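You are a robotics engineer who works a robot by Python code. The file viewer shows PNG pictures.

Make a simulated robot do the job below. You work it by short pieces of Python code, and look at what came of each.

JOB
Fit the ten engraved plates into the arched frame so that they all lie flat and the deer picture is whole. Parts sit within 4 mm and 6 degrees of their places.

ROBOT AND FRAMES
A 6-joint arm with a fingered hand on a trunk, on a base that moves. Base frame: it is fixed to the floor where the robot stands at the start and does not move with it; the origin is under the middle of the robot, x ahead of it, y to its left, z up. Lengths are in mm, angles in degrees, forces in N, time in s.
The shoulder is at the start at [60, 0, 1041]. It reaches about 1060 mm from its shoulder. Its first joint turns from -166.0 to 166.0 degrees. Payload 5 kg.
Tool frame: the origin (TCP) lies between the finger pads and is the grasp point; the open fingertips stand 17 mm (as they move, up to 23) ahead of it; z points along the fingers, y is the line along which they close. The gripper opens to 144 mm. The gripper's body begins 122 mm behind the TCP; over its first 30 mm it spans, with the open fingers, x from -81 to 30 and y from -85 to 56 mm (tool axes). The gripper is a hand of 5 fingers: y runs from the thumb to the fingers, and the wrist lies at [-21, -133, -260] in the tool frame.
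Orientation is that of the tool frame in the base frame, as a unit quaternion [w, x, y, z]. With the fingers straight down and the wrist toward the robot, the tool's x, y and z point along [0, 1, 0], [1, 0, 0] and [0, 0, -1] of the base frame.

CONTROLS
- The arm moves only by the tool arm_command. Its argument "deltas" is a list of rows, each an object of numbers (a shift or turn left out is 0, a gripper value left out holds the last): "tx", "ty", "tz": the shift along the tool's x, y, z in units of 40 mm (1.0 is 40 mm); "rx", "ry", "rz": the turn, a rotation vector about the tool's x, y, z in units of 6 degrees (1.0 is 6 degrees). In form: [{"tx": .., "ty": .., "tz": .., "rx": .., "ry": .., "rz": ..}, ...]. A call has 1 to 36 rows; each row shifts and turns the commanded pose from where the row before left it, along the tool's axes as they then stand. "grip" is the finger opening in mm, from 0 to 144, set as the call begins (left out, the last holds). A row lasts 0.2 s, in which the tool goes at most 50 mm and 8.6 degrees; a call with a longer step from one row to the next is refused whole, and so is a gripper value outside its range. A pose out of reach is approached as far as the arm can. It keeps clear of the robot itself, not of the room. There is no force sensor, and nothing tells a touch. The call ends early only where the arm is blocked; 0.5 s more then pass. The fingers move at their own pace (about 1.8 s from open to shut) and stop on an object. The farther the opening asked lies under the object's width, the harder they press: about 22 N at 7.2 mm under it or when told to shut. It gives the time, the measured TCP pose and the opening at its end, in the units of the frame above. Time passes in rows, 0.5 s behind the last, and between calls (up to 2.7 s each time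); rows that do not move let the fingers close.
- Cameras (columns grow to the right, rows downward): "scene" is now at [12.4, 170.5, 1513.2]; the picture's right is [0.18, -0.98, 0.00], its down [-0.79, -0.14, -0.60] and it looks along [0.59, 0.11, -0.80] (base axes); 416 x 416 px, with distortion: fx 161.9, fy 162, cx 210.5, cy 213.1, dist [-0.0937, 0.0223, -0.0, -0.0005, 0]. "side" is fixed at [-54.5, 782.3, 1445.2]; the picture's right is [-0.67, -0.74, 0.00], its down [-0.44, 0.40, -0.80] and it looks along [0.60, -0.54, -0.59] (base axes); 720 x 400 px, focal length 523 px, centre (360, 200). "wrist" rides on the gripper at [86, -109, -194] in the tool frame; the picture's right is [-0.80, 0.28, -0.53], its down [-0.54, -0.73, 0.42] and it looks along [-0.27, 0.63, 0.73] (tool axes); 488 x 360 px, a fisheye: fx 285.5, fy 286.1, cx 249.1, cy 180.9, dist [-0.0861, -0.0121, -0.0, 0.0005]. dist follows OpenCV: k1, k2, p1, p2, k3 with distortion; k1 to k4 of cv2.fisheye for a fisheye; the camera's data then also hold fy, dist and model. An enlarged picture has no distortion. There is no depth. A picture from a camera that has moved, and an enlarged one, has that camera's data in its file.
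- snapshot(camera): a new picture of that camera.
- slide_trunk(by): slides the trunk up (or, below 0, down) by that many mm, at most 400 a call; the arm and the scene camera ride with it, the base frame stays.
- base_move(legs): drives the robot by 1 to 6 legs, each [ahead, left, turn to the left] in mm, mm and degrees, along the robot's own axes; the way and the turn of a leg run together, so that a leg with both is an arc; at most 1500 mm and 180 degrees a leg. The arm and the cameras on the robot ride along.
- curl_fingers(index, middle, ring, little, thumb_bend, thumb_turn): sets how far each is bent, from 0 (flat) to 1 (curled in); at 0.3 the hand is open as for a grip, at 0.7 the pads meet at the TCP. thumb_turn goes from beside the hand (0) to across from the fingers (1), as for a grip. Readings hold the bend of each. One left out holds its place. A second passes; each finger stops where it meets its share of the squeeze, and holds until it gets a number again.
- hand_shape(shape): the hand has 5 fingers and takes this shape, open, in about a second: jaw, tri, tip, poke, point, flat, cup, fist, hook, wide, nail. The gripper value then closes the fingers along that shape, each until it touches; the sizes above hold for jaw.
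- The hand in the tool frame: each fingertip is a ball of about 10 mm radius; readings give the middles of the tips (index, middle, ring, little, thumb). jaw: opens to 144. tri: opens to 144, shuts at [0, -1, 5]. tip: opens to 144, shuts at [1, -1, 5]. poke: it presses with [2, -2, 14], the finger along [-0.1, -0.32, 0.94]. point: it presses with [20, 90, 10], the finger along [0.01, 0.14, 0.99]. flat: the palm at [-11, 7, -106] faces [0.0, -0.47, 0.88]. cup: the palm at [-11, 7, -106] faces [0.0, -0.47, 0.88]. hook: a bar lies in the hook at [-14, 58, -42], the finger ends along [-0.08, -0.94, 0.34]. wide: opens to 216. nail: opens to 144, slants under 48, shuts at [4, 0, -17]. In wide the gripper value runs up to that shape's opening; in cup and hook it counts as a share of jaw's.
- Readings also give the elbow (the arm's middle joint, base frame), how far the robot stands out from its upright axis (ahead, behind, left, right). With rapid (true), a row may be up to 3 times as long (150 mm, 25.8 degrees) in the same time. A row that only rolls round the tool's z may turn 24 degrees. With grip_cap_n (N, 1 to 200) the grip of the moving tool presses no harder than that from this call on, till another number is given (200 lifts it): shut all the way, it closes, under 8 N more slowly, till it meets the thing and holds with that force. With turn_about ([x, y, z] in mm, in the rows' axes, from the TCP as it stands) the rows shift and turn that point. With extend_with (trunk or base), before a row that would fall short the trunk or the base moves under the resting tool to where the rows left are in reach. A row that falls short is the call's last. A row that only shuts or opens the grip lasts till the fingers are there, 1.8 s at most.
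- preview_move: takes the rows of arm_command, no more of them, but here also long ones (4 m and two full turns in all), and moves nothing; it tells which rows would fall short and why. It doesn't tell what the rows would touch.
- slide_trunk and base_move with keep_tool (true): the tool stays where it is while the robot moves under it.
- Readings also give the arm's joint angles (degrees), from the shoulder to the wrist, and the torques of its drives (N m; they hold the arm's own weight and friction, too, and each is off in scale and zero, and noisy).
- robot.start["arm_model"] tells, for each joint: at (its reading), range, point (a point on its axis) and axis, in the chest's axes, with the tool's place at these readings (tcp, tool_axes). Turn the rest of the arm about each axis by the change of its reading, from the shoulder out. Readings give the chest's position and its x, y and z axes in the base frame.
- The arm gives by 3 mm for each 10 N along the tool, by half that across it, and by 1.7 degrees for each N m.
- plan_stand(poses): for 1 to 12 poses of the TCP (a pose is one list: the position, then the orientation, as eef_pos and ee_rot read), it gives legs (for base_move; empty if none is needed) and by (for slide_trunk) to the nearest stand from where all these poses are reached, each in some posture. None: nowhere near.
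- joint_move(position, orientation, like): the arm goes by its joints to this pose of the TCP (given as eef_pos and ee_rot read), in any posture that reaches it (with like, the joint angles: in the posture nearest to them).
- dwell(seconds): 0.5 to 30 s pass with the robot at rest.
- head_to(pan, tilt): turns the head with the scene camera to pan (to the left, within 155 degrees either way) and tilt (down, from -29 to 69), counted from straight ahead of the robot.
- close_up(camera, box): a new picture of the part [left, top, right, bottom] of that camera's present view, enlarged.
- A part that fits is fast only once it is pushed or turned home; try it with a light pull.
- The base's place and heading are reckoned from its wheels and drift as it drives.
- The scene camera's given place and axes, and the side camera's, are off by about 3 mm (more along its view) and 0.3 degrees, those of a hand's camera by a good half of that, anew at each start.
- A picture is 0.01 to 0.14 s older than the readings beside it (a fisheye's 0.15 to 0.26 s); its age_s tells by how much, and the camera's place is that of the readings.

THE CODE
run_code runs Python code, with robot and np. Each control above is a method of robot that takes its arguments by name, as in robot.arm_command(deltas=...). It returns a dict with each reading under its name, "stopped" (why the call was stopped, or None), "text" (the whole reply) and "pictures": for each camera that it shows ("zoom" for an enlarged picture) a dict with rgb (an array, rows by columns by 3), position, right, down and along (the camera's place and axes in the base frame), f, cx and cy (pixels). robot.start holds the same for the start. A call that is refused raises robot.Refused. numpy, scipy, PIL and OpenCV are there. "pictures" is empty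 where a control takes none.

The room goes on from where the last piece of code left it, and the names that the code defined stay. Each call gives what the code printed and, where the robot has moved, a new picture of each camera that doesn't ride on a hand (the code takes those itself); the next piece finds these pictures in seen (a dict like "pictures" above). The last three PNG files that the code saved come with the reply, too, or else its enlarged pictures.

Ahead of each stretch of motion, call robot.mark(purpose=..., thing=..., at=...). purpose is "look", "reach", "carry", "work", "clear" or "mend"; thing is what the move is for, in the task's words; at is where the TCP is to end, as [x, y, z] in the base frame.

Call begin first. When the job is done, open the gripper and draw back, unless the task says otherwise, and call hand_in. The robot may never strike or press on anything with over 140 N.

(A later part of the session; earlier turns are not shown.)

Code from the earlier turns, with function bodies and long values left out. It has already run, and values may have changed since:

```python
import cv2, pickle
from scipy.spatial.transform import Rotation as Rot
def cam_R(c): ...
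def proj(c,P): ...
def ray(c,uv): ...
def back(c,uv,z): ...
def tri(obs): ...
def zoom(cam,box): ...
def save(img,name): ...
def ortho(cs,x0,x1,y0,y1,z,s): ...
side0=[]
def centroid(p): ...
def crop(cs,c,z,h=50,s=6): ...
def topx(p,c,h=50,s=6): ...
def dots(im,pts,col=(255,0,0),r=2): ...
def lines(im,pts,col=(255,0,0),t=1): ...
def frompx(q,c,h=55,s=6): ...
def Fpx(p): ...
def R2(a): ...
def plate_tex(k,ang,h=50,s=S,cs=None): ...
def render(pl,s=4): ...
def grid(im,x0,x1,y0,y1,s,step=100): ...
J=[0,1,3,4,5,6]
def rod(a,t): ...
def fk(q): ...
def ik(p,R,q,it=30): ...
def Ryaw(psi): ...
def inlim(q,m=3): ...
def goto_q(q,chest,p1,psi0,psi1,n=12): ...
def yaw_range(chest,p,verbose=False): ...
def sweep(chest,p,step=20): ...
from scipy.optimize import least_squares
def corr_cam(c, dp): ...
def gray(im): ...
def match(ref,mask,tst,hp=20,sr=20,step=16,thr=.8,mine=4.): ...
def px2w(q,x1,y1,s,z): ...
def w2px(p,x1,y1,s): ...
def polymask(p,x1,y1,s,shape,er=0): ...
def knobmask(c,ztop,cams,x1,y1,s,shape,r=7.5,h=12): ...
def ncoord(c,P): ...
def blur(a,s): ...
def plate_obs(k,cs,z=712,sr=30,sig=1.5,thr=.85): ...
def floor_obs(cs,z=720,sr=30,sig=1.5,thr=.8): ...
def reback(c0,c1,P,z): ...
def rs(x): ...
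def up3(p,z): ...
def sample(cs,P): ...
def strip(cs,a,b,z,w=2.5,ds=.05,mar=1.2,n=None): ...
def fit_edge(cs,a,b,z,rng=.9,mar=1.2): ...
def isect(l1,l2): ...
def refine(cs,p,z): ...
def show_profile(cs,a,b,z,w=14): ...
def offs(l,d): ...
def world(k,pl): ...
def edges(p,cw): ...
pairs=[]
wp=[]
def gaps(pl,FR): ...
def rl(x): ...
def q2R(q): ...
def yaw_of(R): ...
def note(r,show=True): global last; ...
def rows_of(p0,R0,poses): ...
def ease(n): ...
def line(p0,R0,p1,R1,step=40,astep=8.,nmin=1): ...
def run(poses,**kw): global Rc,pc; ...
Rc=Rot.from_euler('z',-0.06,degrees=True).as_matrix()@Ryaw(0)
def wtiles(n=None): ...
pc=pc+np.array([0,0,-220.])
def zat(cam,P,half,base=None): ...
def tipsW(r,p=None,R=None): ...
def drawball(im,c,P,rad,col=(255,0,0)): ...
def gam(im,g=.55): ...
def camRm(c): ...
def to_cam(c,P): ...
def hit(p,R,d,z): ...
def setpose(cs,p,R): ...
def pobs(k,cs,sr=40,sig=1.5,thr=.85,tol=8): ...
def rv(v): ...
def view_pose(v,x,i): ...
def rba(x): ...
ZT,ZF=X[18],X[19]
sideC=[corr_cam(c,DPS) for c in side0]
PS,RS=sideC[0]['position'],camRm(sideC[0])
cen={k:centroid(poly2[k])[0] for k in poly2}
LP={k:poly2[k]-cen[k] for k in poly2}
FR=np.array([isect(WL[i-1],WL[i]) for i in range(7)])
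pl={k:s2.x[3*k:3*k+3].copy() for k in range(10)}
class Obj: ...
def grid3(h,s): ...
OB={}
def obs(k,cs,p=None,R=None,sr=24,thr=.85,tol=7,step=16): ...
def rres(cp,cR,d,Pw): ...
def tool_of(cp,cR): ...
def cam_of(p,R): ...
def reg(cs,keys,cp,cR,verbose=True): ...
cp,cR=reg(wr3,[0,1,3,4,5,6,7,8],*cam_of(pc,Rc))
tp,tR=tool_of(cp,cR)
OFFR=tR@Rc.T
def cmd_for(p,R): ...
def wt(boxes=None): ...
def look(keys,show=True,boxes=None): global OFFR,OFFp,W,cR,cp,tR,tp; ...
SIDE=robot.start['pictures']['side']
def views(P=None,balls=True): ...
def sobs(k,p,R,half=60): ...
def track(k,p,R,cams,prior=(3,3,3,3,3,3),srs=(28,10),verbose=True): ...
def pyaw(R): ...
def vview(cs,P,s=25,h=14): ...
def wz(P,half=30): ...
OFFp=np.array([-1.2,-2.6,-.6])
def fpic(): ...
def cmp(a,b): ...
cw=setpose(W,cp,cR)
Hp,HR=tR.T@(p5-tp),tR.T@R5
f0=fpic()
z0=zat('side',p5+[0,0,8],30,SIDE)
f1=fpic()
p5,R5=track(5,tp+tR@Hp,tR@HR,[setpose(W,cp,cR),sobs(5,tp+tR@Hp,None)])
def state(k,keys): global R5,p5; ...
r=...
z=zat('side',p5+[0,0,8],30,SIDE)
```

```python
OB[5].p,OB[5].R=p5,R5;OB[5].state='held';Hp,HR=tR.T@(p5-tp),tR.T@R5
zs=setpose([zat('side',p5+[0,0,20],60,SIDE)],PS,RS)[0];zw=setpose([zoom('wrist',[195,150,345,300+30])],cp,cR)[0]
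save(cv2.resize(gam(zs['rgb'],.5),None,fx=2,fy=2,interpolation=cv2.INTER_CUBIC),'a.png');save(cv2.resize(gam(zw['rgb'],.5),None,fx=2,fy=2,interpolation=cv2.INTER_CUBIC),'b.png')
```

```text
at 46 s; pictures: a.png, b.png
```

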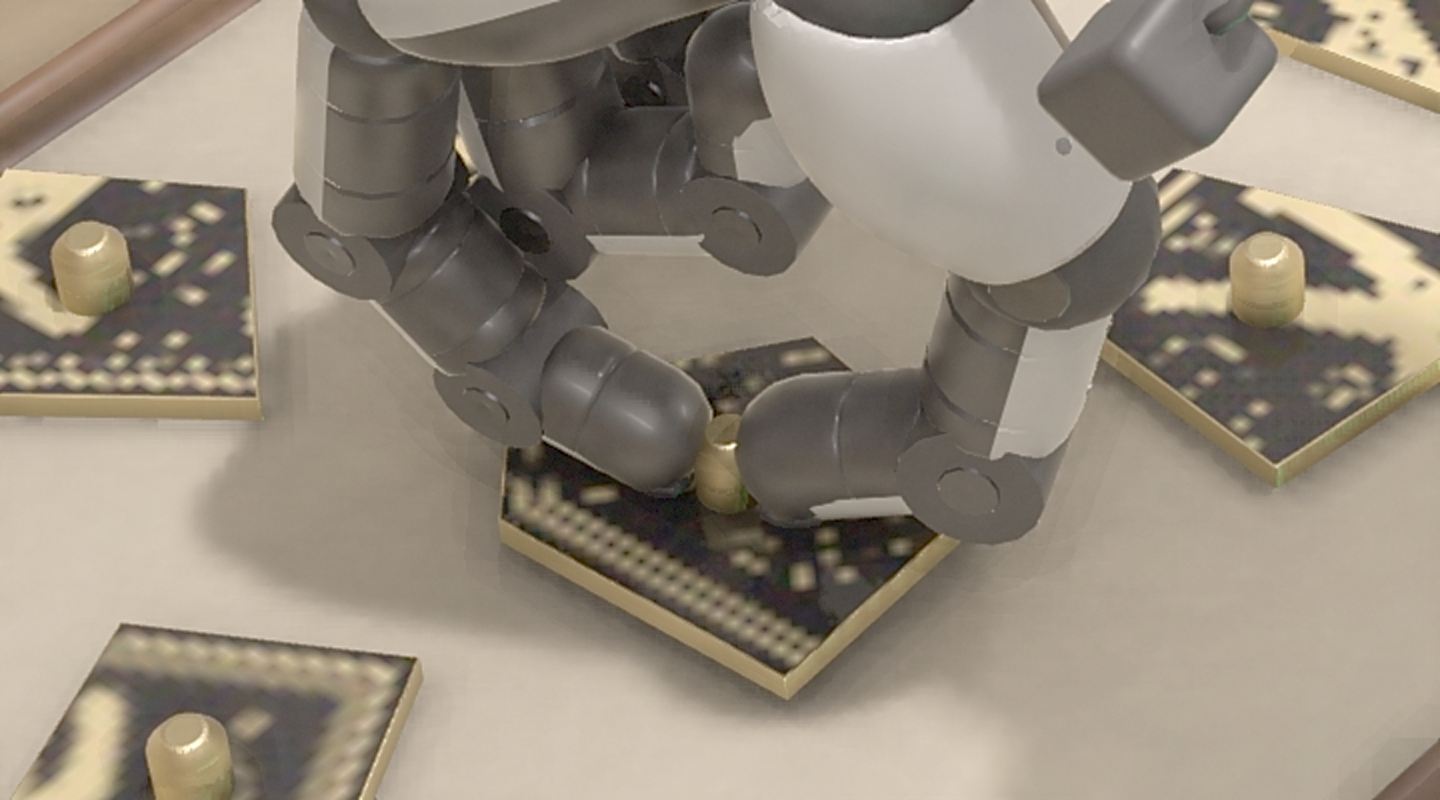

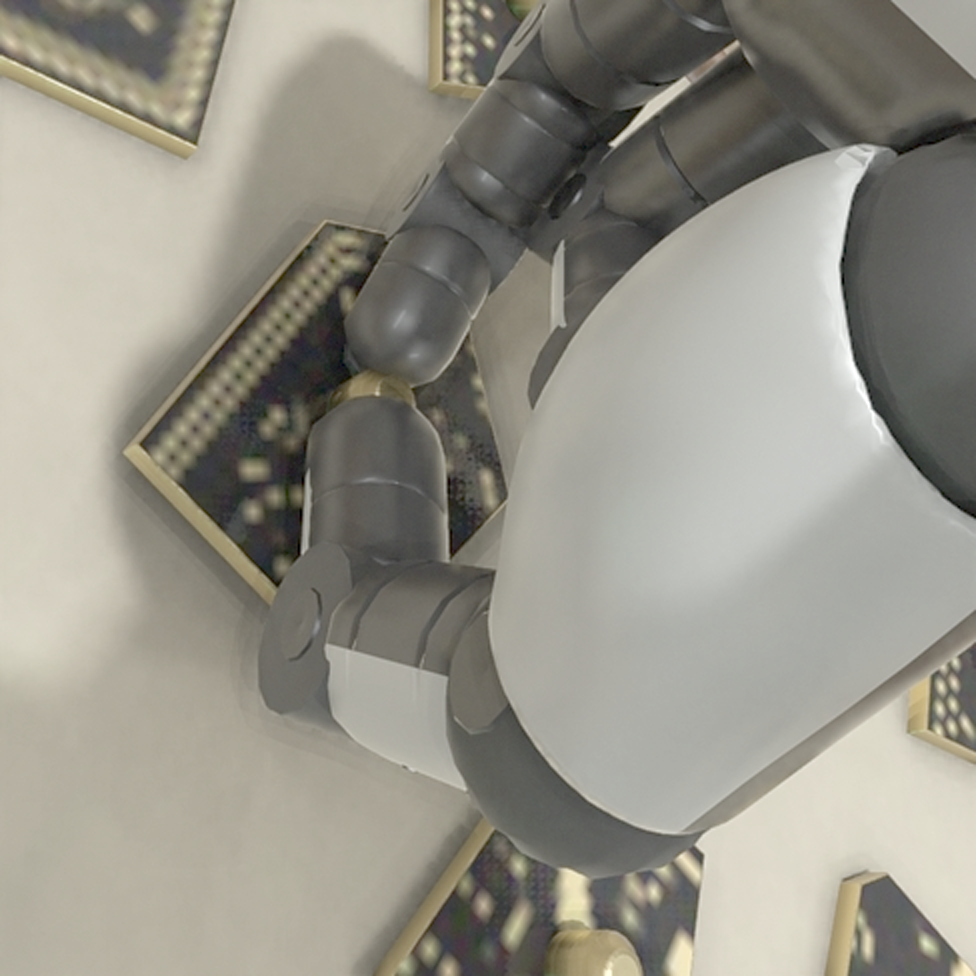

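```python
for n,a,b in [('thumb IP',(968,491),(303,624)),('index DIP',(487,404),(415,192)),('index PIP',(329,254),(524,30)),('thumb MCP',(1027,292),(477,680)),('mid',(525,230),(567,195))]:
    X_,e=tri([(zs,np.array(a)/2),(zw,np.array(b)/2)]);print(n,tR.T@(X_-p5),e)
print(np.array(last['fingertips'])-Hp)
```

```text
thumb IP [  7.3  -44.66 -21.33] [0.02 0.02]
index DIP [ 10.13  36.15 -15.93] [0.17 0.17]
index PIP [ 11.46  59.44 -41.9 ] [0.55 0.55]
thumb MCP [  9.07 -58.91 -69.84] [0.71 0.71]
mid [ -6.99  35.69 -38.07] [0.08 0.08]
[[  1.69  12.18  -9.31]
 [-14.61  -3.52 -75.61]
 [-39.41  -7.52 -84.81]
 [-56.01  -8.32 -93.01]
 [ -0.51 -15.12 -12.51]]
at 46 s; pictures: none, as the robot has not moved
```

```python
TRAYin=reback(side0[0],sideC[0],up3([(780-275/3,640-122/3),(780-93/3,640-1342/3),(780-900/3,640-1455/3),(780-1083/3,640-232/3)],712),ZT)[:,:2]
# the far inner foot lines were read on the plate plane; bring them down to the felt
TRAYin[:2]=reback(sideC[0],sideC[0],up3(TRAYin[:2],ZT),ZT-5.3)[:,:2];TRAYin[2]=reback(sideC[0],sideC[0],up3(TRAYin[2],ZT),ZT-5.3)[0,:2]
print(TRAYin)
def finger_pts(op):
    P=[]
    for a,b,r0,r1 in [((-.5,-15-op,11.2),(-3.5,-44.7-op,21),11.2,12),((-3.5,-44.7-op,21),(-3,-59-op/2,70),12,13),((1.5,12.5+op,9.3),(.5,36.2+op,15.9),9.3,10),((.5,36.2+op,15.9),(1.5,59.4+op,42),10,10.5)]:
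        for t in np.linspace(0,1,12): P.append([*(np.array(a)*(1-t)+np.array(b)*t),r0*(1-t)+r1*t])
    return np.array(P)
def clear(c,psi,knobs,rim,rimh,rimoff,ops=(0,6)):
    P=np.vstack([finger_pts(o) for o in ops]);R=Ryaw(psi);xy=c+P[:,:2]@R[:2,:2].T;h=P[:,2];ck=99
    for kn in knobs:
        d=np.maximum(np.linalg.norm(xy-kn,axis=1)-6,0);ck=min(ck,(np.hypot(d,np.maximum(h-12.5,0))-P[:,3]).min())
    ins=np.min([(a-xy)@n for a,b,n in edges(rim,1)],0)+rimoff
    cr=(np.hypot(np.maximum(ins,0),h-rimh)-P[:,3]).min()
    return ck,cr
CH=np.array([30.8,199.6,822.5]);qn=np.array(last['joint angles'])
def kin_range(p):
    rad=np.degrees(np.arctan2(p[1]-CH[1],p[0]-CH[0]-60));q,ok=goto_q(qn,CH,p,29.5,rad);out={}
    for sg in (-1,1):
        qq=q.copy()
        for d in range(0,220,2):
            ps=2*round(rad/2)+sg*d;qq,ok=ik(np.array(p)-CH,Ryaw(ps),qq)
            if not ok or not inlim(qq,4) or qq[3]<28: break
            out[ps]=qq.copy()
    return out
KP={k:kin_range([*cen[k],707]) for k in range(10)};KL={k:kin_range([*pl[k][1:],719]) for k in range(10)}
for k in range(10): print(k,'pick',min(KP[k]),max(KP[k]),'min j6',round(min(q[5] for q in KP[k].values())),'max j4',round(max(q[3] for q in KP[k].values())),'place',min(KL[k]),max(KL[k]),'min j6',round(min(q[5] for q in KL[k].values())),'rot',round(pl[k][0]))
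def runs(v):
    v=sorted(v);out=[]
    for a in v:
        if out and a-out[-1][1]<=2: out[-1][1]=a
        else: out.append([a,a])
    return out
for k in range(10):
    a=[ps for ps in range(-180,180,2) if (lambda c:c[0]>3 and c[1]>1.5)(clear(cen[k],ps,[cen[j] for j in cen if j not in(k,5)],TRAYin,5,2))]
    b=[ps for ps in range(-180,180,2) if (lambda c:c[0]>3 and c[1]>.5)(clear(pl[k][1:],ps,[pl[j][1:] for j in cen if j!=k],FR,1,2.5,(0,4)))]
    print(k,'tray ok',runs(a),'| full frame ok',runs(b))
```

```text
[[690.88 599.15]
 [750.21 192.75]
 [481.39 154.54]
 [417.69 563.62]]
0 pick -90 138 min j6 27 max j4 98 place -166 88 min j6 26 rot 105
1 pick -114 140 min j6 25 max j4 105 place -188 96 min j6 23 rot 52
2 pick -132 132 min j6 23 max j4 110 place -146 88 min j6 28 rot -165
3 pick -152 124 min j6 22 max j4 113 place -134 88 min j6 29 rot -67
4 pick -184 150 min j6 21 max j4 118 place -232 102 min j6 23 rot -120
5 pick -192 142 min j6 20 max j4 127 place -156 102 min j6 25 rot -7
6 pick -200 132 min j6 19 max j4 136 place -172 92 min j6 25 rot 174
7 pick -210 122 min j6 19 max j4 131 place -124 72 min j6 31 rot 93
8 pick -178 152 min j6 19 max j4 135 place -158 98 min j6 26 rot 99
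Traceback (most recent call last):
  File "code44", line 29, in <module>
    for k in range(10): print(k,'pick',min(KP[k]),max(KP[k]),'min j6',round(min(q[5] for q in KP[k].values())),'max j4',round(max(q[3] for q in KP[k].values())),'place',min(KL[k]),max(KL[k]),'min j6',round(min(q[5] for q in KL[k].values())),'rot',round(pl[k][0]))
                                       ~~~^^^^^^^
ValueError: min() iterable argument is empty
at 46 s; pictures: none, as the robot has not moved
```

```python
def kin_range(p):
    rad=np.degrees(np.arctan2(p[1]-CH[1],p[0]-CH[0]-60));q,ok=goto_q(qn,CH,p,29.5,rad);out={}
    for sg in (-1,1):
        qq=q.copy()
        for d in range(0,220,2):
            ps=2*round(rad/2)+sg*d;qq,ok=ik(np.array(p)-CH,Ryaw(ps),qq)
            if not ok or qq[3]<28: break
            if inlim(qq,4): out[ps]=qq.copy()
    return out
def runs(v):
    v=sorted(v);out=[]
    for a in v:
        if out and a-out[-1][1]<=2: out[-1][1]=a
        else: out.append([a,a])
    return out
KP[9]=kin_range([*cen[9],707]);print(runs(KP[9]),runs(KL[9]))
for k in range(10):
    a=[ps for ps in range(-180,180,2) if (lambda c:c[0]>3 and c[1]>1.)(clear(cen[k],ps,[cen[j] for j in cen if j not in(k,5)],TRAYin,5,2))]
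    b=[ps for ps in range(-180,180,2) if (lambda c:c[0]>3 and c[1]>.3)(clear(pl[k][1:],ps,[pl[j][1:] for j in cen if j!=k],FR,1,2.5,(0,4)))]
    print(k,round(pl[k][0]),'tray ok',runs(a),'| full frame ok',runs(b))
```

```text
[[-214, -30], [14, 114]] [[-140, 74]]
0 105 tray ok [[-136, -126], [-46, -34], [48, 54], [138, 146]] | full frame ok [[-168, -118], [-68, 68], [112, 168]]
1 52 tray ok [[-158, -14], [30, 168]] | full frame ok [[-160, -114], [-50, -12], [18, 72], [128, 160]]
2 -165 tray ok [[-180, 0], [16, 178]] | full frame ok [[-142, -112], [-54, -24], [40, 64], [124, 166]]
3 -67 tray ok [[-180, 178]] | full frame ok [[-180, -166], [-150, -54], [-22, 2], [36, 82], [114, 140], [150, 178]]
4 -120 tray ok [[-180, 178]] | full frame ok [[-162, -108], [-70, 66], [110, 172]]
5 -7 tray ok [[-180, 178]] | full frame ok [[-180, -108], [-84, -40], [-30, -8], [18, 62], [100, 126], [158, 178]]
6 174 tray ok [[-180, 178]] | full frame ok [[-168, -144], [-120, -112], [-52, -14], [8, 62], [130, 156]]
7 93 tray ok [[-180, 178]] | full frame ok [[-140, -98], [-66, -8], [38, 178]]
8 99 tray ok [[-142, -20], [32, 158]] | full frame ok [[-144, -118], [-56, -20], [30, 36], [60, 72], [126, 168]]
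9 99 tray ok [[-118, -48], [60, 134]] | full frame ok [[-180, -116], [-58, -12], [12, 62], [132, 178]]
at 46 s; pictures: none, as the robot has not moved
```

```python
TH=5.3;ZP=ZF+TH
def smooth(n):
    t=np.arange(1,n+1)/n
    return t*t*(3-2*t) if n<8 else (lambda v:np.cumsum(v)/v.sum())(np.minimum(1,np.minimum(np.arange(n)+.5,n-np.arange(n)-.5)/3.))
def arc(p0,R0,p1,R1,zc,dpsi,step=36,astep=8.2,nu=4,nd=4,ovu=2,ovd=1,piv=np.array([3.5,.3,-7.])):
    # up, across with the turn, down; piv (tool frame) follows the straight line
    a0,a1=p0+R0@piv,p1+R1@piv;d=np.linalg.norm((a1-a0)[:2]);nh=3
    while True:
        s=smooth(nh);m=np.diff(np.r_[0,s]).max()
        if m*d<=step and m*abs(dpsi)<=astep:break
        nh+=1
    N=nu-ovu+nh+nd-ovd
    S_=np.r_[np.zeros(nu-ovu),s,np.ones(nd-ovd)];U=np.r_[smooth(nu),np.ones(N-nu)];D=np.r_[np.zeros(N-nd),smooth(nd)]
    rem=Rot.from_matrix(R1@(rv([0,0,dpsi])@R0).T).as_rotvec();out=[]
    for s_,u,dn in zip(S_,U,D):
        R=Rot.from_rotvec(rem*s_).as_matrix()@rv([0,0,dpsi*s_])@R0
        a=a0+(a1-a0)*s_;a[2]=a0[2]+(zc-a0[2])*u+(a1[2]-zc)*dn
        out.append((a-R@piv,R))
    return out
def check(poses):
    q=np.array(last['joint angles']);Q=[];ch=np.array(last['chest position'])
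    for p,R in poses:
        q,ok=ik(p-ch,R,q);Q.append(q[J].copy())
        if not ok: print('IK fails')
    Q=np.array(Q);print('rows',len(poses),'qmin',Q.min(0).round(),'qmax',Q.max(0).round(),'max step',np.abs(np.diff(Q,axis=0)).max(0).round())
    t=robot.preview_move(deltas=rows_of(pc,Rc,poses))['text'].split('\n')[0];print(t);return t.startswith('every row')
def tool_for(k,P,yaw,level=True):
    R=rv([0,0,yaw])@HR.T;return np.array(P)-R@Hp,R
tgt=np.r_[pl[5][1:],ZP+9]
p1,R1=cmd_for(*tool_for(5,tgt,pl[5][0]))
ps=arc(pc,Rc,p1,R1,760,yaw_of(R1)-yaw_of(Rc));ps+=[ps[-1]]*2
robot.mark(purpose='carry',thing='plate with the tail',at=[float(v) for v in p1])
if check(ps): run(ps)
BOX=[(x,y,100) for x in (20,100,180) for y in (15,95,177,259)]+[(260,15,100),(260,95,100),(260,259,100),(340,259,100)]
def joint(k,keys,side=True,verbose=True):
    global cp,cR,tp,tR,OFFp,OFFR,W,Hp,HR
    W=wt(BOX);cp0,cR0=cam_of(pc+OFFp,OFFR@Rc);cp,cR=cp0,cR0
    o=OB[k];tp,tR=tool_of(cp,cR);o.p,o.R=tp+tR@Hp,tR@HR
    cs_=sobs(k,o.p,None) if side else None;x=np.zeros(12)
    def unpack(x):
        c,R=cp0+x[3:6],rv(x[:3])@cR0;t,Rt=tool_of(c,R)
        return c,R,t,Rt,t+Rt@(Hp+x[9:12]),Rt@rv(x[6:9])@HR
    for sr in (26,8):
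        cc=setpose(W,cp,cR)
        O={j:obs(j,cc,sr=sr,thr=.8 if j=='F' else .85) for j in keys};O={j:v for j,v in O.items() if len(v[0])>=6}
        Ow=obs(k,cc,sr=sr,step=12,tol=max(6,sr/2.5));Os=obs(k,cs_,sr=sr,step=12,tol=max(6,sr/2.5)) if side else (np.zeros((0,3)),)*2
        if len(Os[0])<12: Os=(np.zeros((0,3)),)*2
        def f(x):
            c,R,t,Rt,P,Rp=unpack(x)
            r=[rres(c,R,d,a@OB[j].R.T+OB[j].p)/(.3 if j=='F' else .15) for j,(a,d) in O.items()]
            r+=[rres(c,R,Ow[1],Ow[0]@Rp.T+P)/.15,rres(PS,RS,Os[1],Os[0]@Rp.T+P)/.15,x[:3]/.4,x[3:6]/3,x[6:9]/2,x[9:]/1.]
            return np.concatenate(r)
        s=least_squares(f,x,loss='cauchy');x=s.x;cp,cR,tp,tR,o.p,o.R=unpack(x)
    OFFp=tp-pc;OFFR=tR@Rc.T;Hp,HR=tR.T@(o.p-tp),tR.T@o.R
    if verbose:
        print('static',{j:len(v[0]) for j,v in O.items()},'plate w/s',len(Ow[0]),len(Os[0]),'res %.3f'%(np.median(np.abs(s.fun))*.15),'| off',OFFp,np.degrees(Rot.from_matrix(OFFR).as_rotvec()),'| in hand',Hp,'change',x[6:])
    report(k)
def report(k):
    o=OB[k];a=(pyaw(o.R)-pl[k][0]+180)%360-180
    print('plate',k,'p',o.p,'above seat %.2f'%(o.p[2]-ZP),'xy err',o.p[:2]-pl[k][1:],'yaw err %.2f'%a,'tilt',np.degrees(o.R[:2,2]))
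def statics(k): return ['F']+[j for j in range(10) if j!=k and OB[j].state in('tray','placed')]
joint(5,statics(5))
def pics(k):
    zs=zat('side',OB[k].p,70,SIDE);save(cv2.resize(gam(zs['rgb'],.7),None,fx=1.6,fy=1.6,interpolation=cv2.INTER_CUBIC),'a.png')
    save(cv2.resize(gam(zoom('wrist',[130,130,350,350])['rgb'],.7),None,fx=1.6,fy=1.6,interpolation=cv2.INTER_CUBIC),'b.png')
pics(5)
```

```text
rows 21 qmin [-22.  -4.  96.   6.  22. -84.] qmax [ 21.  20. 125.  27.  51. -25.] max step [5. 3. 4. 4. 3. 8.]
every row is in reach
t 49.9 stop None pos [709.1, 73.0, 727.7] yaw 24.50 zaxis [ 0.45 -0.56] w 3.8 q [21.5, 20.0, 0.0, 97.2, 27.1, 48.9, -84.4] chest [31.2, 198.5, 821.2] [31.1, 200.6, -0.1]
   cmd [709.26  76.38 727.74] err [-0.16 -3.38 -0.04] [-0.08 -0.21 -0.06]
static {'F': 115, 0: 38, 1: 64, 2: 70, 3: 89, 4: 6, 6: 26, 7: 64, 9: 14} plate w/s 120 147 res 0.035 | off [-1.61 -1.74  0.26] [-0.15 -0.18  0.05] | in hand [ 7.67  0.44 -1.7 ] change [-1.24  4.91  3.01  4.57  0.11  5.29]
plate 5 p [704.83  81.82 729.6 ] above seat 3.98 xy err [-1.99  4.99] yaw err -2.96 tilt [ 0.73 -4.79]
at 50 s; pictures: scene, side, a.png, b.png
```

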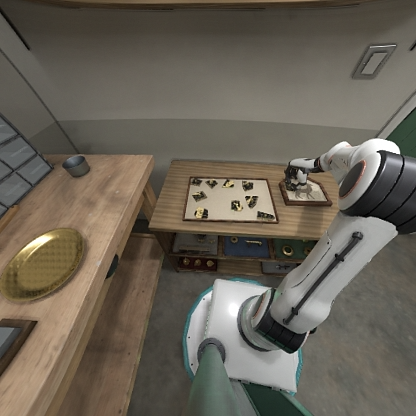

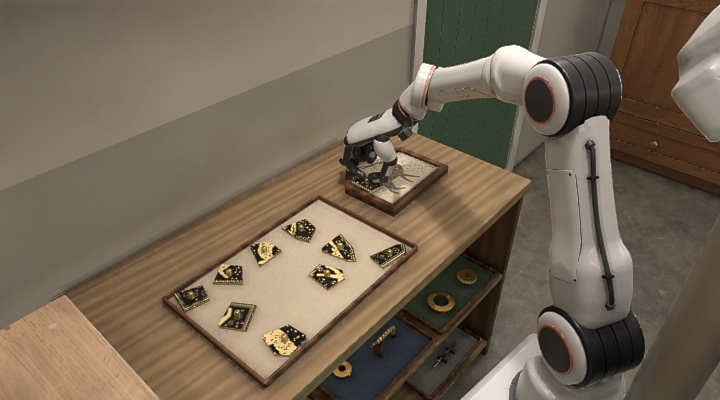

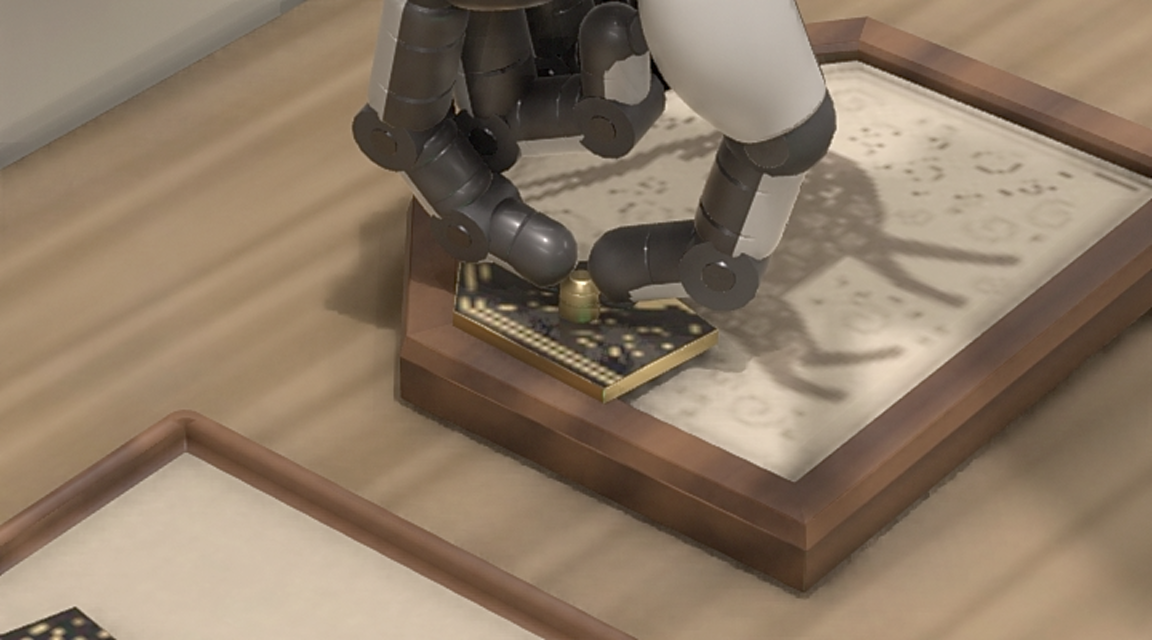

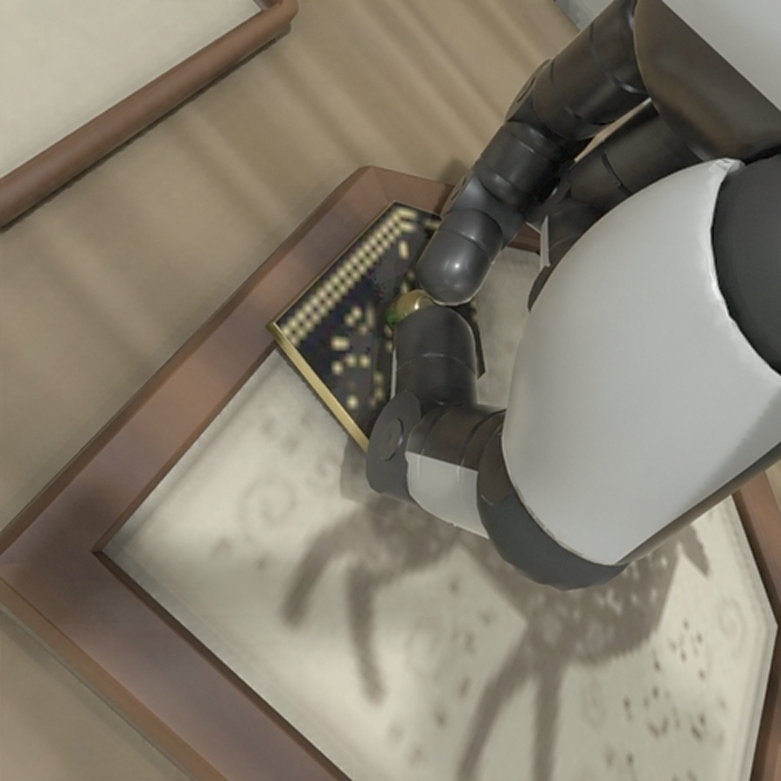

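```python
o=OB[5];print('bottom corners above floor',(up3(LP[5],-TH)@o.R.T+o.p)[:,2]-ZF, last['fingertips'])
z0=zat('side',o.p+[0,0,8],30,SIDE);f0=fpic()
robot.mark(purpose='mend',thing='plate with the tail',at=[float(v) for v in pc+[1.5,-3,4.5]])
ps=[(pc+np.array(d),Rc) for d in ([0,0,1.2],[.3,-.6,3],[.9,-1.8,4.3],[1.5,-3,4.5],[1.5,-3,4.5],[1.5,-3,4.5])]
run(ps);print(last['fingertips'],last['joint torques'])
joint(5,statics(5))
z=zat('side',o.p+[0,0,8],30,SIDE);save(cv2.resize(np.vstack([gam(z0['rgb'],.45),gam(z['rgb'],.45)]),None,fx=1.5,fy=1.5),'a.png');save(cmp(f0,fpic()),'b.png')
```

```text
bottom corners above floor [4.18 1.23 2.23 6.3  6.09] [[4.1, 11.0, -16.0], [-12.3, -2.5, -84.3], [-35.4, -5.9, -92.2], [-52.9, -8.0, -100.0], [3.1, -14.4, -18.1]]
t 51.2 stop None pos [709.8, 71.6, 732.3] yaw 24.50 zaxis [ 0.45 -0.56] w 3.7 q [21.7, 20.1, 0.0, 96.4, 26.4, 49.6, -84.1] chest [31.3, 198.5, 821.2] [31.2, 200.6, -0.1]
   cmd [710.76  73.38 732.24] err [-0.96 -1.78  0.06] [-0.08 -0.21 -0.06]
[[4.1, 11.0, -16.0], [-12.3, -2.5, -84.3], [-35.4, -5.9, -92.2], [-52.9, -8.0, -100.0], [3.1, -14.4, -18.1]] [0.17, -28.73, 0.21, -16.81, 1.87, -0.15, 0.2]
static {'F': 111, 0: 38, 1: 64, 2: 70, 3: 90, 4: 6, 6: 26, 7: 62, 9: 14} plate w/s 118 148 res 0.034 | off [-1.43 -1.18  0.36] [-0.17 -0.2   0.05] | in hand [ 7.61  0.36 -1.71] change [ 0.64 -0.97  0.21 -0.06 -0.07 -0.01]
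plate 5 p [706.47  79.29 734.22] above seat 8.59 xy err [-0.35  2.46] yaw err -3.20 tilt [ 0.88 -3.63]
at 51 s; pictures: scene, side, a.png, b.png
```

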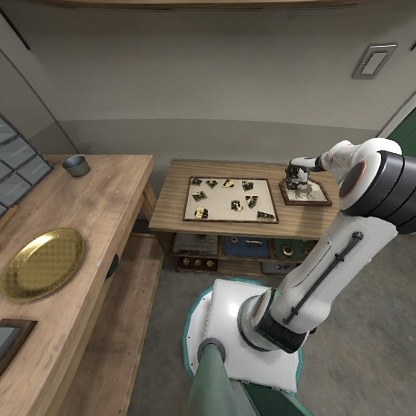

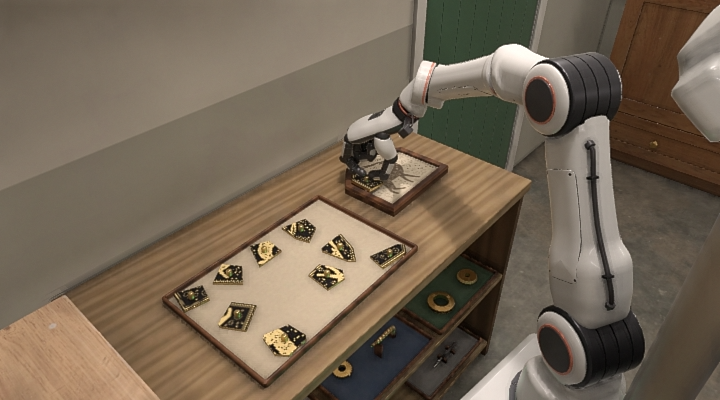

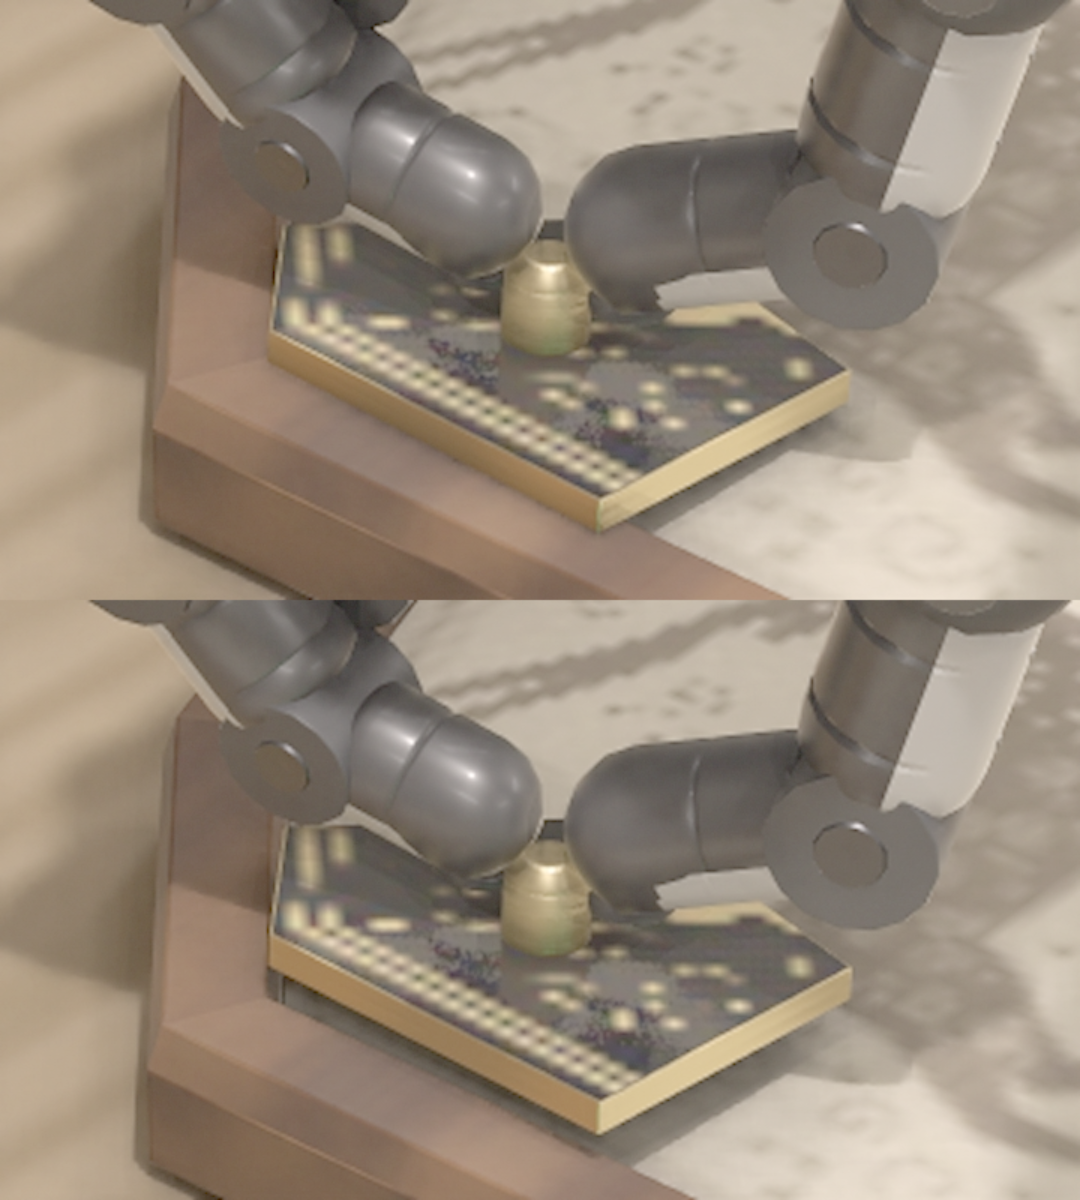

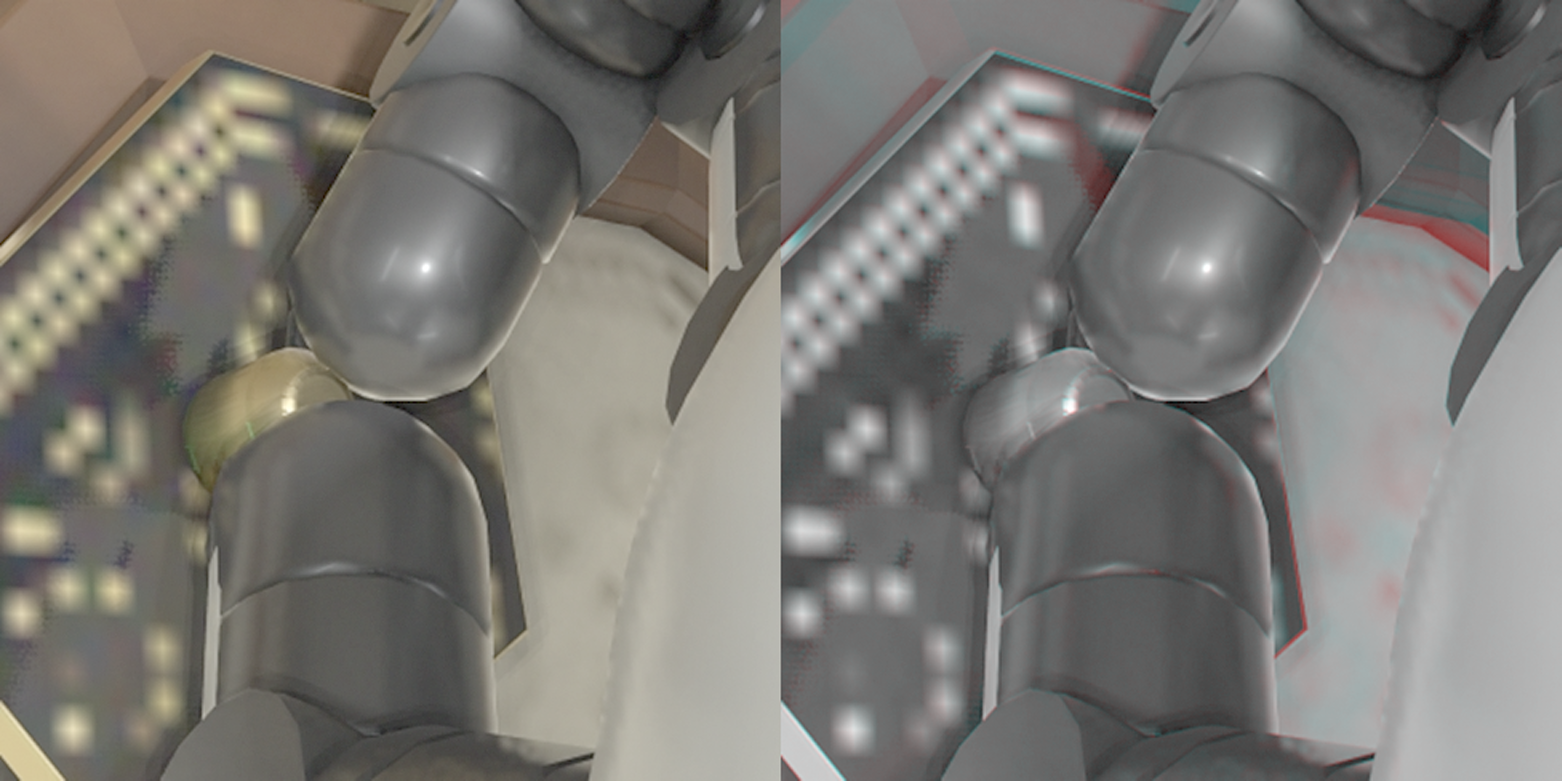

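```python
def rl2(x):
    p={k:x[3*k:3*k+3] for k in range(10)};g,w=gaps(p,FR)
    w=w+x[31]*np.array([j==0 for _,_,j in wp])[:,None]
    return np.r_[(g-x[30]).ravel(),(w-.68).ravel(),x[31]*.5]
s2=least_squares(rl2,np.r_[np.concatenate([pl[k] for k in range(10)]),1.2,0],loss='soft_l1',f_scale=.2);print(s2.x[30:],s2.fun.std())
pl={k:s2.x[3*k:3*k+3].copy() for k in range(10)}
def to_plate(k,dz,dxy=(0,0),n=3,settle=2,**kw):
    p1,R1=cmd_for(*tool_for(k,np.r_[pl[k][1:]+dxy,ZP+dz],pl[k][0]))
    a0,a1=pc+Rc@Hp,p1+R1@Hp;rvv=Rot.from_matrix(R1@Rc.T).as_rotvec();ps=[]
    for s in smooth(n):
        R=Rot.from_rotvec(rvv*s).as_matrix()@Rc;ps.append((a0+(a1-a0)*s-R@Hp,R))
    return run(ps+[ps[-1]]*settle,**kw)
def margins(k):
    o=OB[k];B=(up3(LP[k],-TH)@o.R.T+o.p)[:,:2];out={}
    E=edges(B,1);FE=edges(FR,1)
    for kk,i,j in wp:
        if kk==k: a,b,n=E[i];c,d,n2=FE[j];out['w%d'%j]=np.round([(c-a)@n2,(c-b)@n2],2).tolist()
    for k1,i,m,j in pairs:
        if m==k: k1,i,m,j=m,j,k1,i
        if k1==k and OB[m].state=='placed':
            a,b,n=E[i];c,d,n2=edges((up3(LP[m],0)@OB[m].R.T+OB[m].p)[:,:2],1)[j];out[m]=np.round([(a-c)@n2,(b-c)@n2],2).tolist()
    print('gaps',out,'corner heights',(up3(LP[k],-TH)@o.R.T+o.p)[:,2]-ZF);return min(min(v) for v in out.values()) if out else 9
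robot.mark(purpose='carry',thing='plate with the tail',at=[float(v) for v in tool_for(5,np.r_[pl[5][1:],ZP],pl[5][0])[0]])
to_plate(5,7)
joint(5,statics(5));margins(5);pics(5)
```

```text
[ 1.21 -0.04] 0.08969491648682922
t 52.3 stop None pos [711.9, 69.8, 731.3] yaw 27.80 zaxis [ 0.91 -4.03] w 3.7 q [20.8, 20.0, 0.0, 96.2, 24.4, 48.8, -86.1] chest [31.3, 198.5, 821.2] [31.2, 200.6, -0.1]
   cmd [711.46  70.82 731.15] err [ 0.44 -1.02  0.15] [0.01 0.45 0.05]
static {'F': 115, 0: 38, 1: 64, 2: 70, 3: 89, 4: 13, 6: 26, 7: 109, 9: 8} plate w/s 118 150 res 0.032 | off [-0.63 -0.68  0.23] [-0.13  0.27  0.11] | in hand [ 7.62  0.39 -1.66] change [0.04 0.14 0.03 0.01 0.03 0.05]
plate 5 p [707.58  77.16 732.47] above seat 6.84 xy err [0.82 0.51] yaw err 0.03 tilt [ 0.56 -0.14]
gaps {'w6': [0.3, 0.27], 'w5': [-0.18, -0.16]} corner heights [6.46 6.61 7.07 7.25 6.71]
at 52 s; pictures: scene, side, a.png, b.png
```

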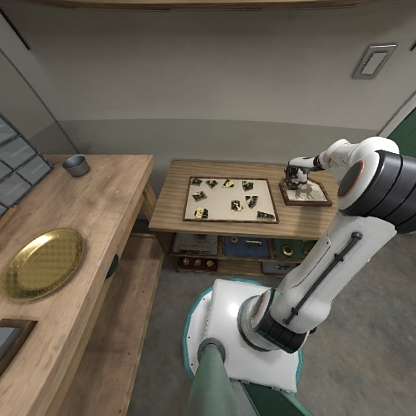

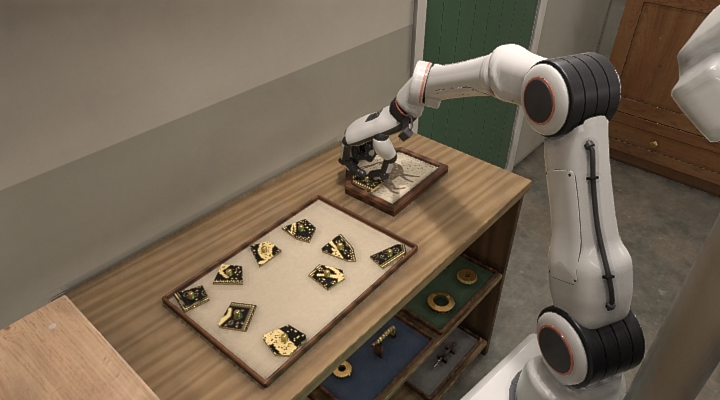

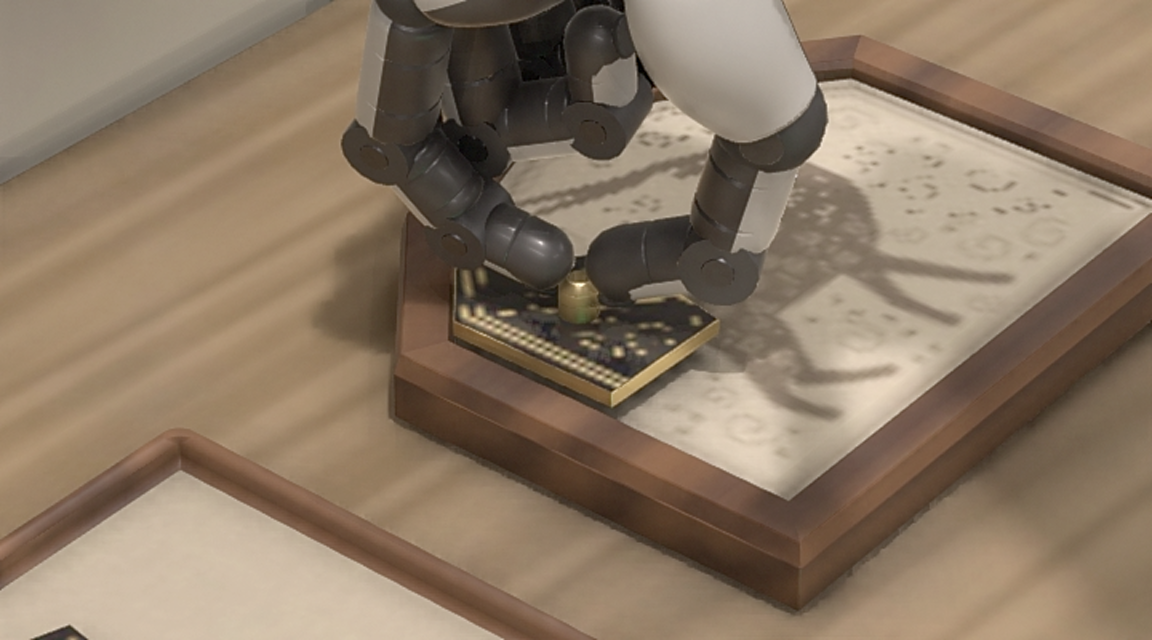

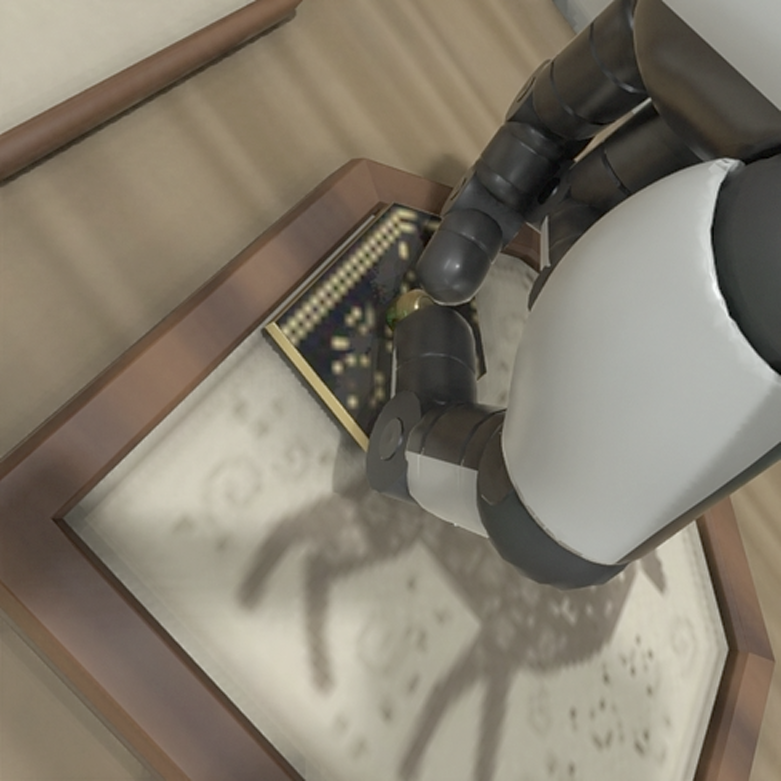

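```python
TRAJ=[];MEAS=[]
_run=run
def run(poses,**kw):
    TRAJ.extend([(p.copy(),R.copy()) for p,R in poses]);return _run(poses,**kw)
TRAJ.append((pc.copy(),Rc.copy()))
def logm(free=True): MEAS.append((len(TRAJ)-1,tp.copy(),tR.copy(),free,np.array(last['joint angles'])))
logm()
def down(k,dz,dxy=(0,0),fr=((.7,.1),(1,.4),(1,.8),(1,1)),settle=2):
    p1,R1=cmd_for(*tool_for(k,np.r_[pl[k][1:]+dxy,ZP+dz],pl[k][0]))
    a0,a1=pc+Rc@Hp,p1+R1@Hp;rvv=Rot.from_matrix(R1@Rc.T).as_rotvec();ps=[]
    for s,u in fr:
        R=Rot.from_rotvec(rvv*s).as_matrix()@Rc;ps.append((a0+(a1-a0)*np.array([s,s,u])-R@Hp,R))
    return run(ps+[ps[-1]]*settle)
down(5,.2,(-.2,-.2))
joint(5,statics(5));logm();margins(5);pics(5)
```

```text
t 53.6 stop None pos [711.3, 67.1, 724.3] yaw 27.76 zaxis [ 1.91 -4.37] w 3.7 q [21.0, 19.6, 0.0, 97.8, 26.4, 46.9, -87.7] chest [31.3, 198.6, 821.2] [31.2, 200.6, -0.1]
   cmd [710.45  70.1  724.56] err [ 0.85 -3.   -0.26] [-0.19  0.01  0.06]
static {'F': 110, 0: 38, 1: 64, 2: 70, 3: 89, 4: 9, 6: 25, 7: 109} plate w/s 119 155 res 0.032 | off [-1.16 -1.29  0.61] [-0.39  0.05  0.17] | in hand [ 7.69  0.32 -1.83] change [ 0.08 -0.04  0.07  0.07 -0.08 -0.17]
plate 5 p [705.92  75.87 726.33] above seat 0.70 xy err [-0.85 -0.77] yaw err -0.01 tilt [-0.17  0.33]
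gaps {'w6': [1.32, 1.34], 'w5': [1.87, 1.92]} corner heights [0.76 0.92 0.77 0.48 0.59]
at 54 s; pictures: scene, side, a.png, b.png
```

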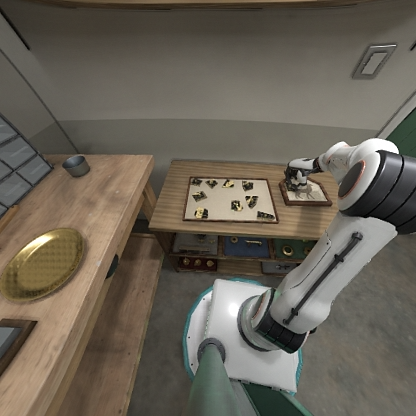

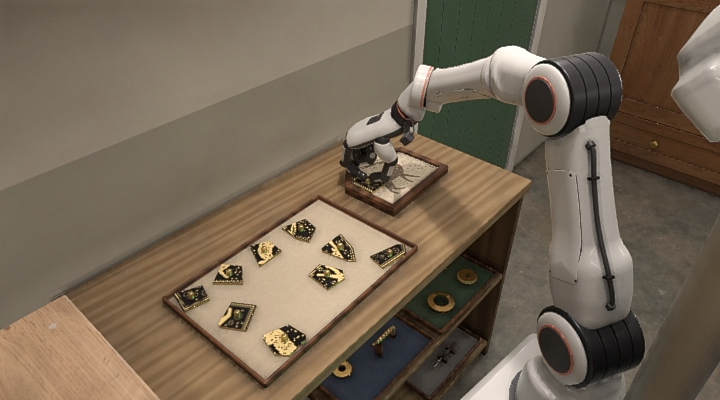

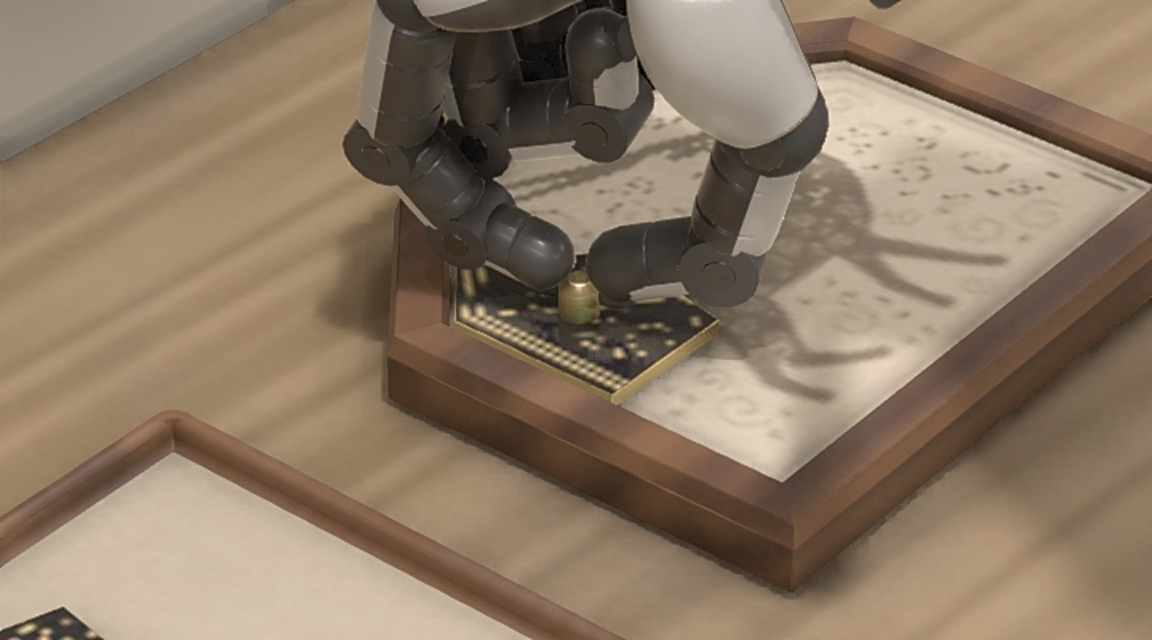

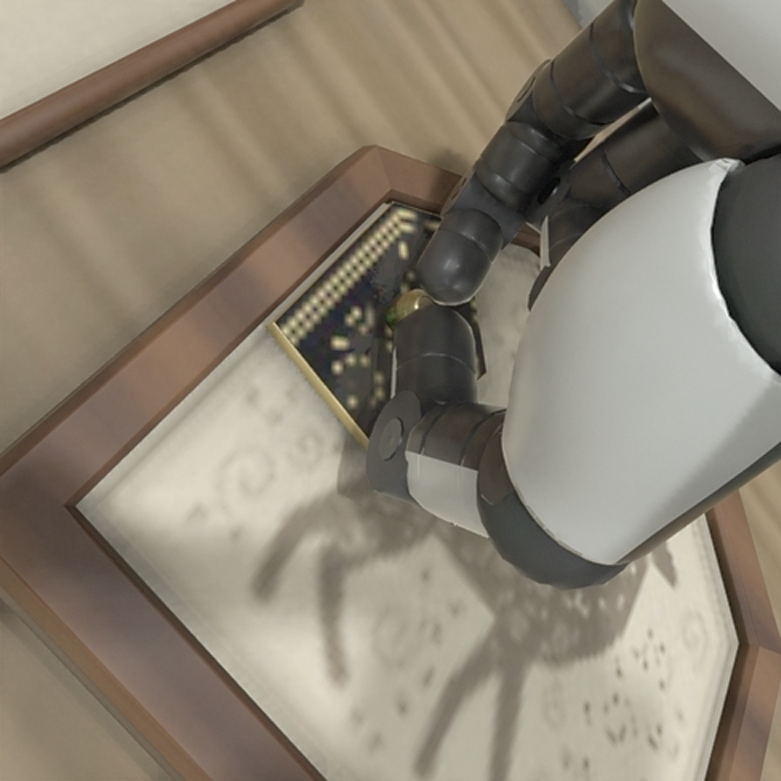

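```python
down(5,-.3,(0,0),fr=((.6,.2),(1,.6),(1,1)))
joint(5,statics(5));logm(False);margins(5)
```

```text
t 54.8 stop None pos [710.8, 68.1, 723.0] yaw 27.82 zaxis [ 1.74 -3.99] w 3.7 q [21.1, 20.0, 0.0, 97.5, 26.7, 47.3, -88.0] chest [31.2, 198.6, 821.2] [31.2, 200.6, -0.1]
   cmd [711.29  70.88 723.51] err [-0.49 -2.78 -0.51] [-0.14  0.02  0.1 ]
static {'F': 116, 0: 38, 1: 64, 2: 70, 3: 89, 4: 11, 6: 25, 7: 108} plate w/s 120 153 res 0.041 | off [-1.42 -2.2   0.67] [-0.22  0.01  0.15] | in hand [ 7.41  0.78 -0.93] change [-0.06 -0.17 -0.1  -0.28  0.47  0.9 ]
plate 5 p [707.08  75.64 724.53] above seat -1.10 xy err [ 0.32 -1.  ] yaw err 0.09 tilt [-0.16 -0.04]
gaps {'w6': [1.76, 1.68], 'w5': [1.25, 1.24]} corner heights [-0.98 -1.08 -1.2  -1.19 -1.02]
at 55 s; pictures: scene, side, 552_zoom.png, 553_zoom.png, 554_zoom.png
```

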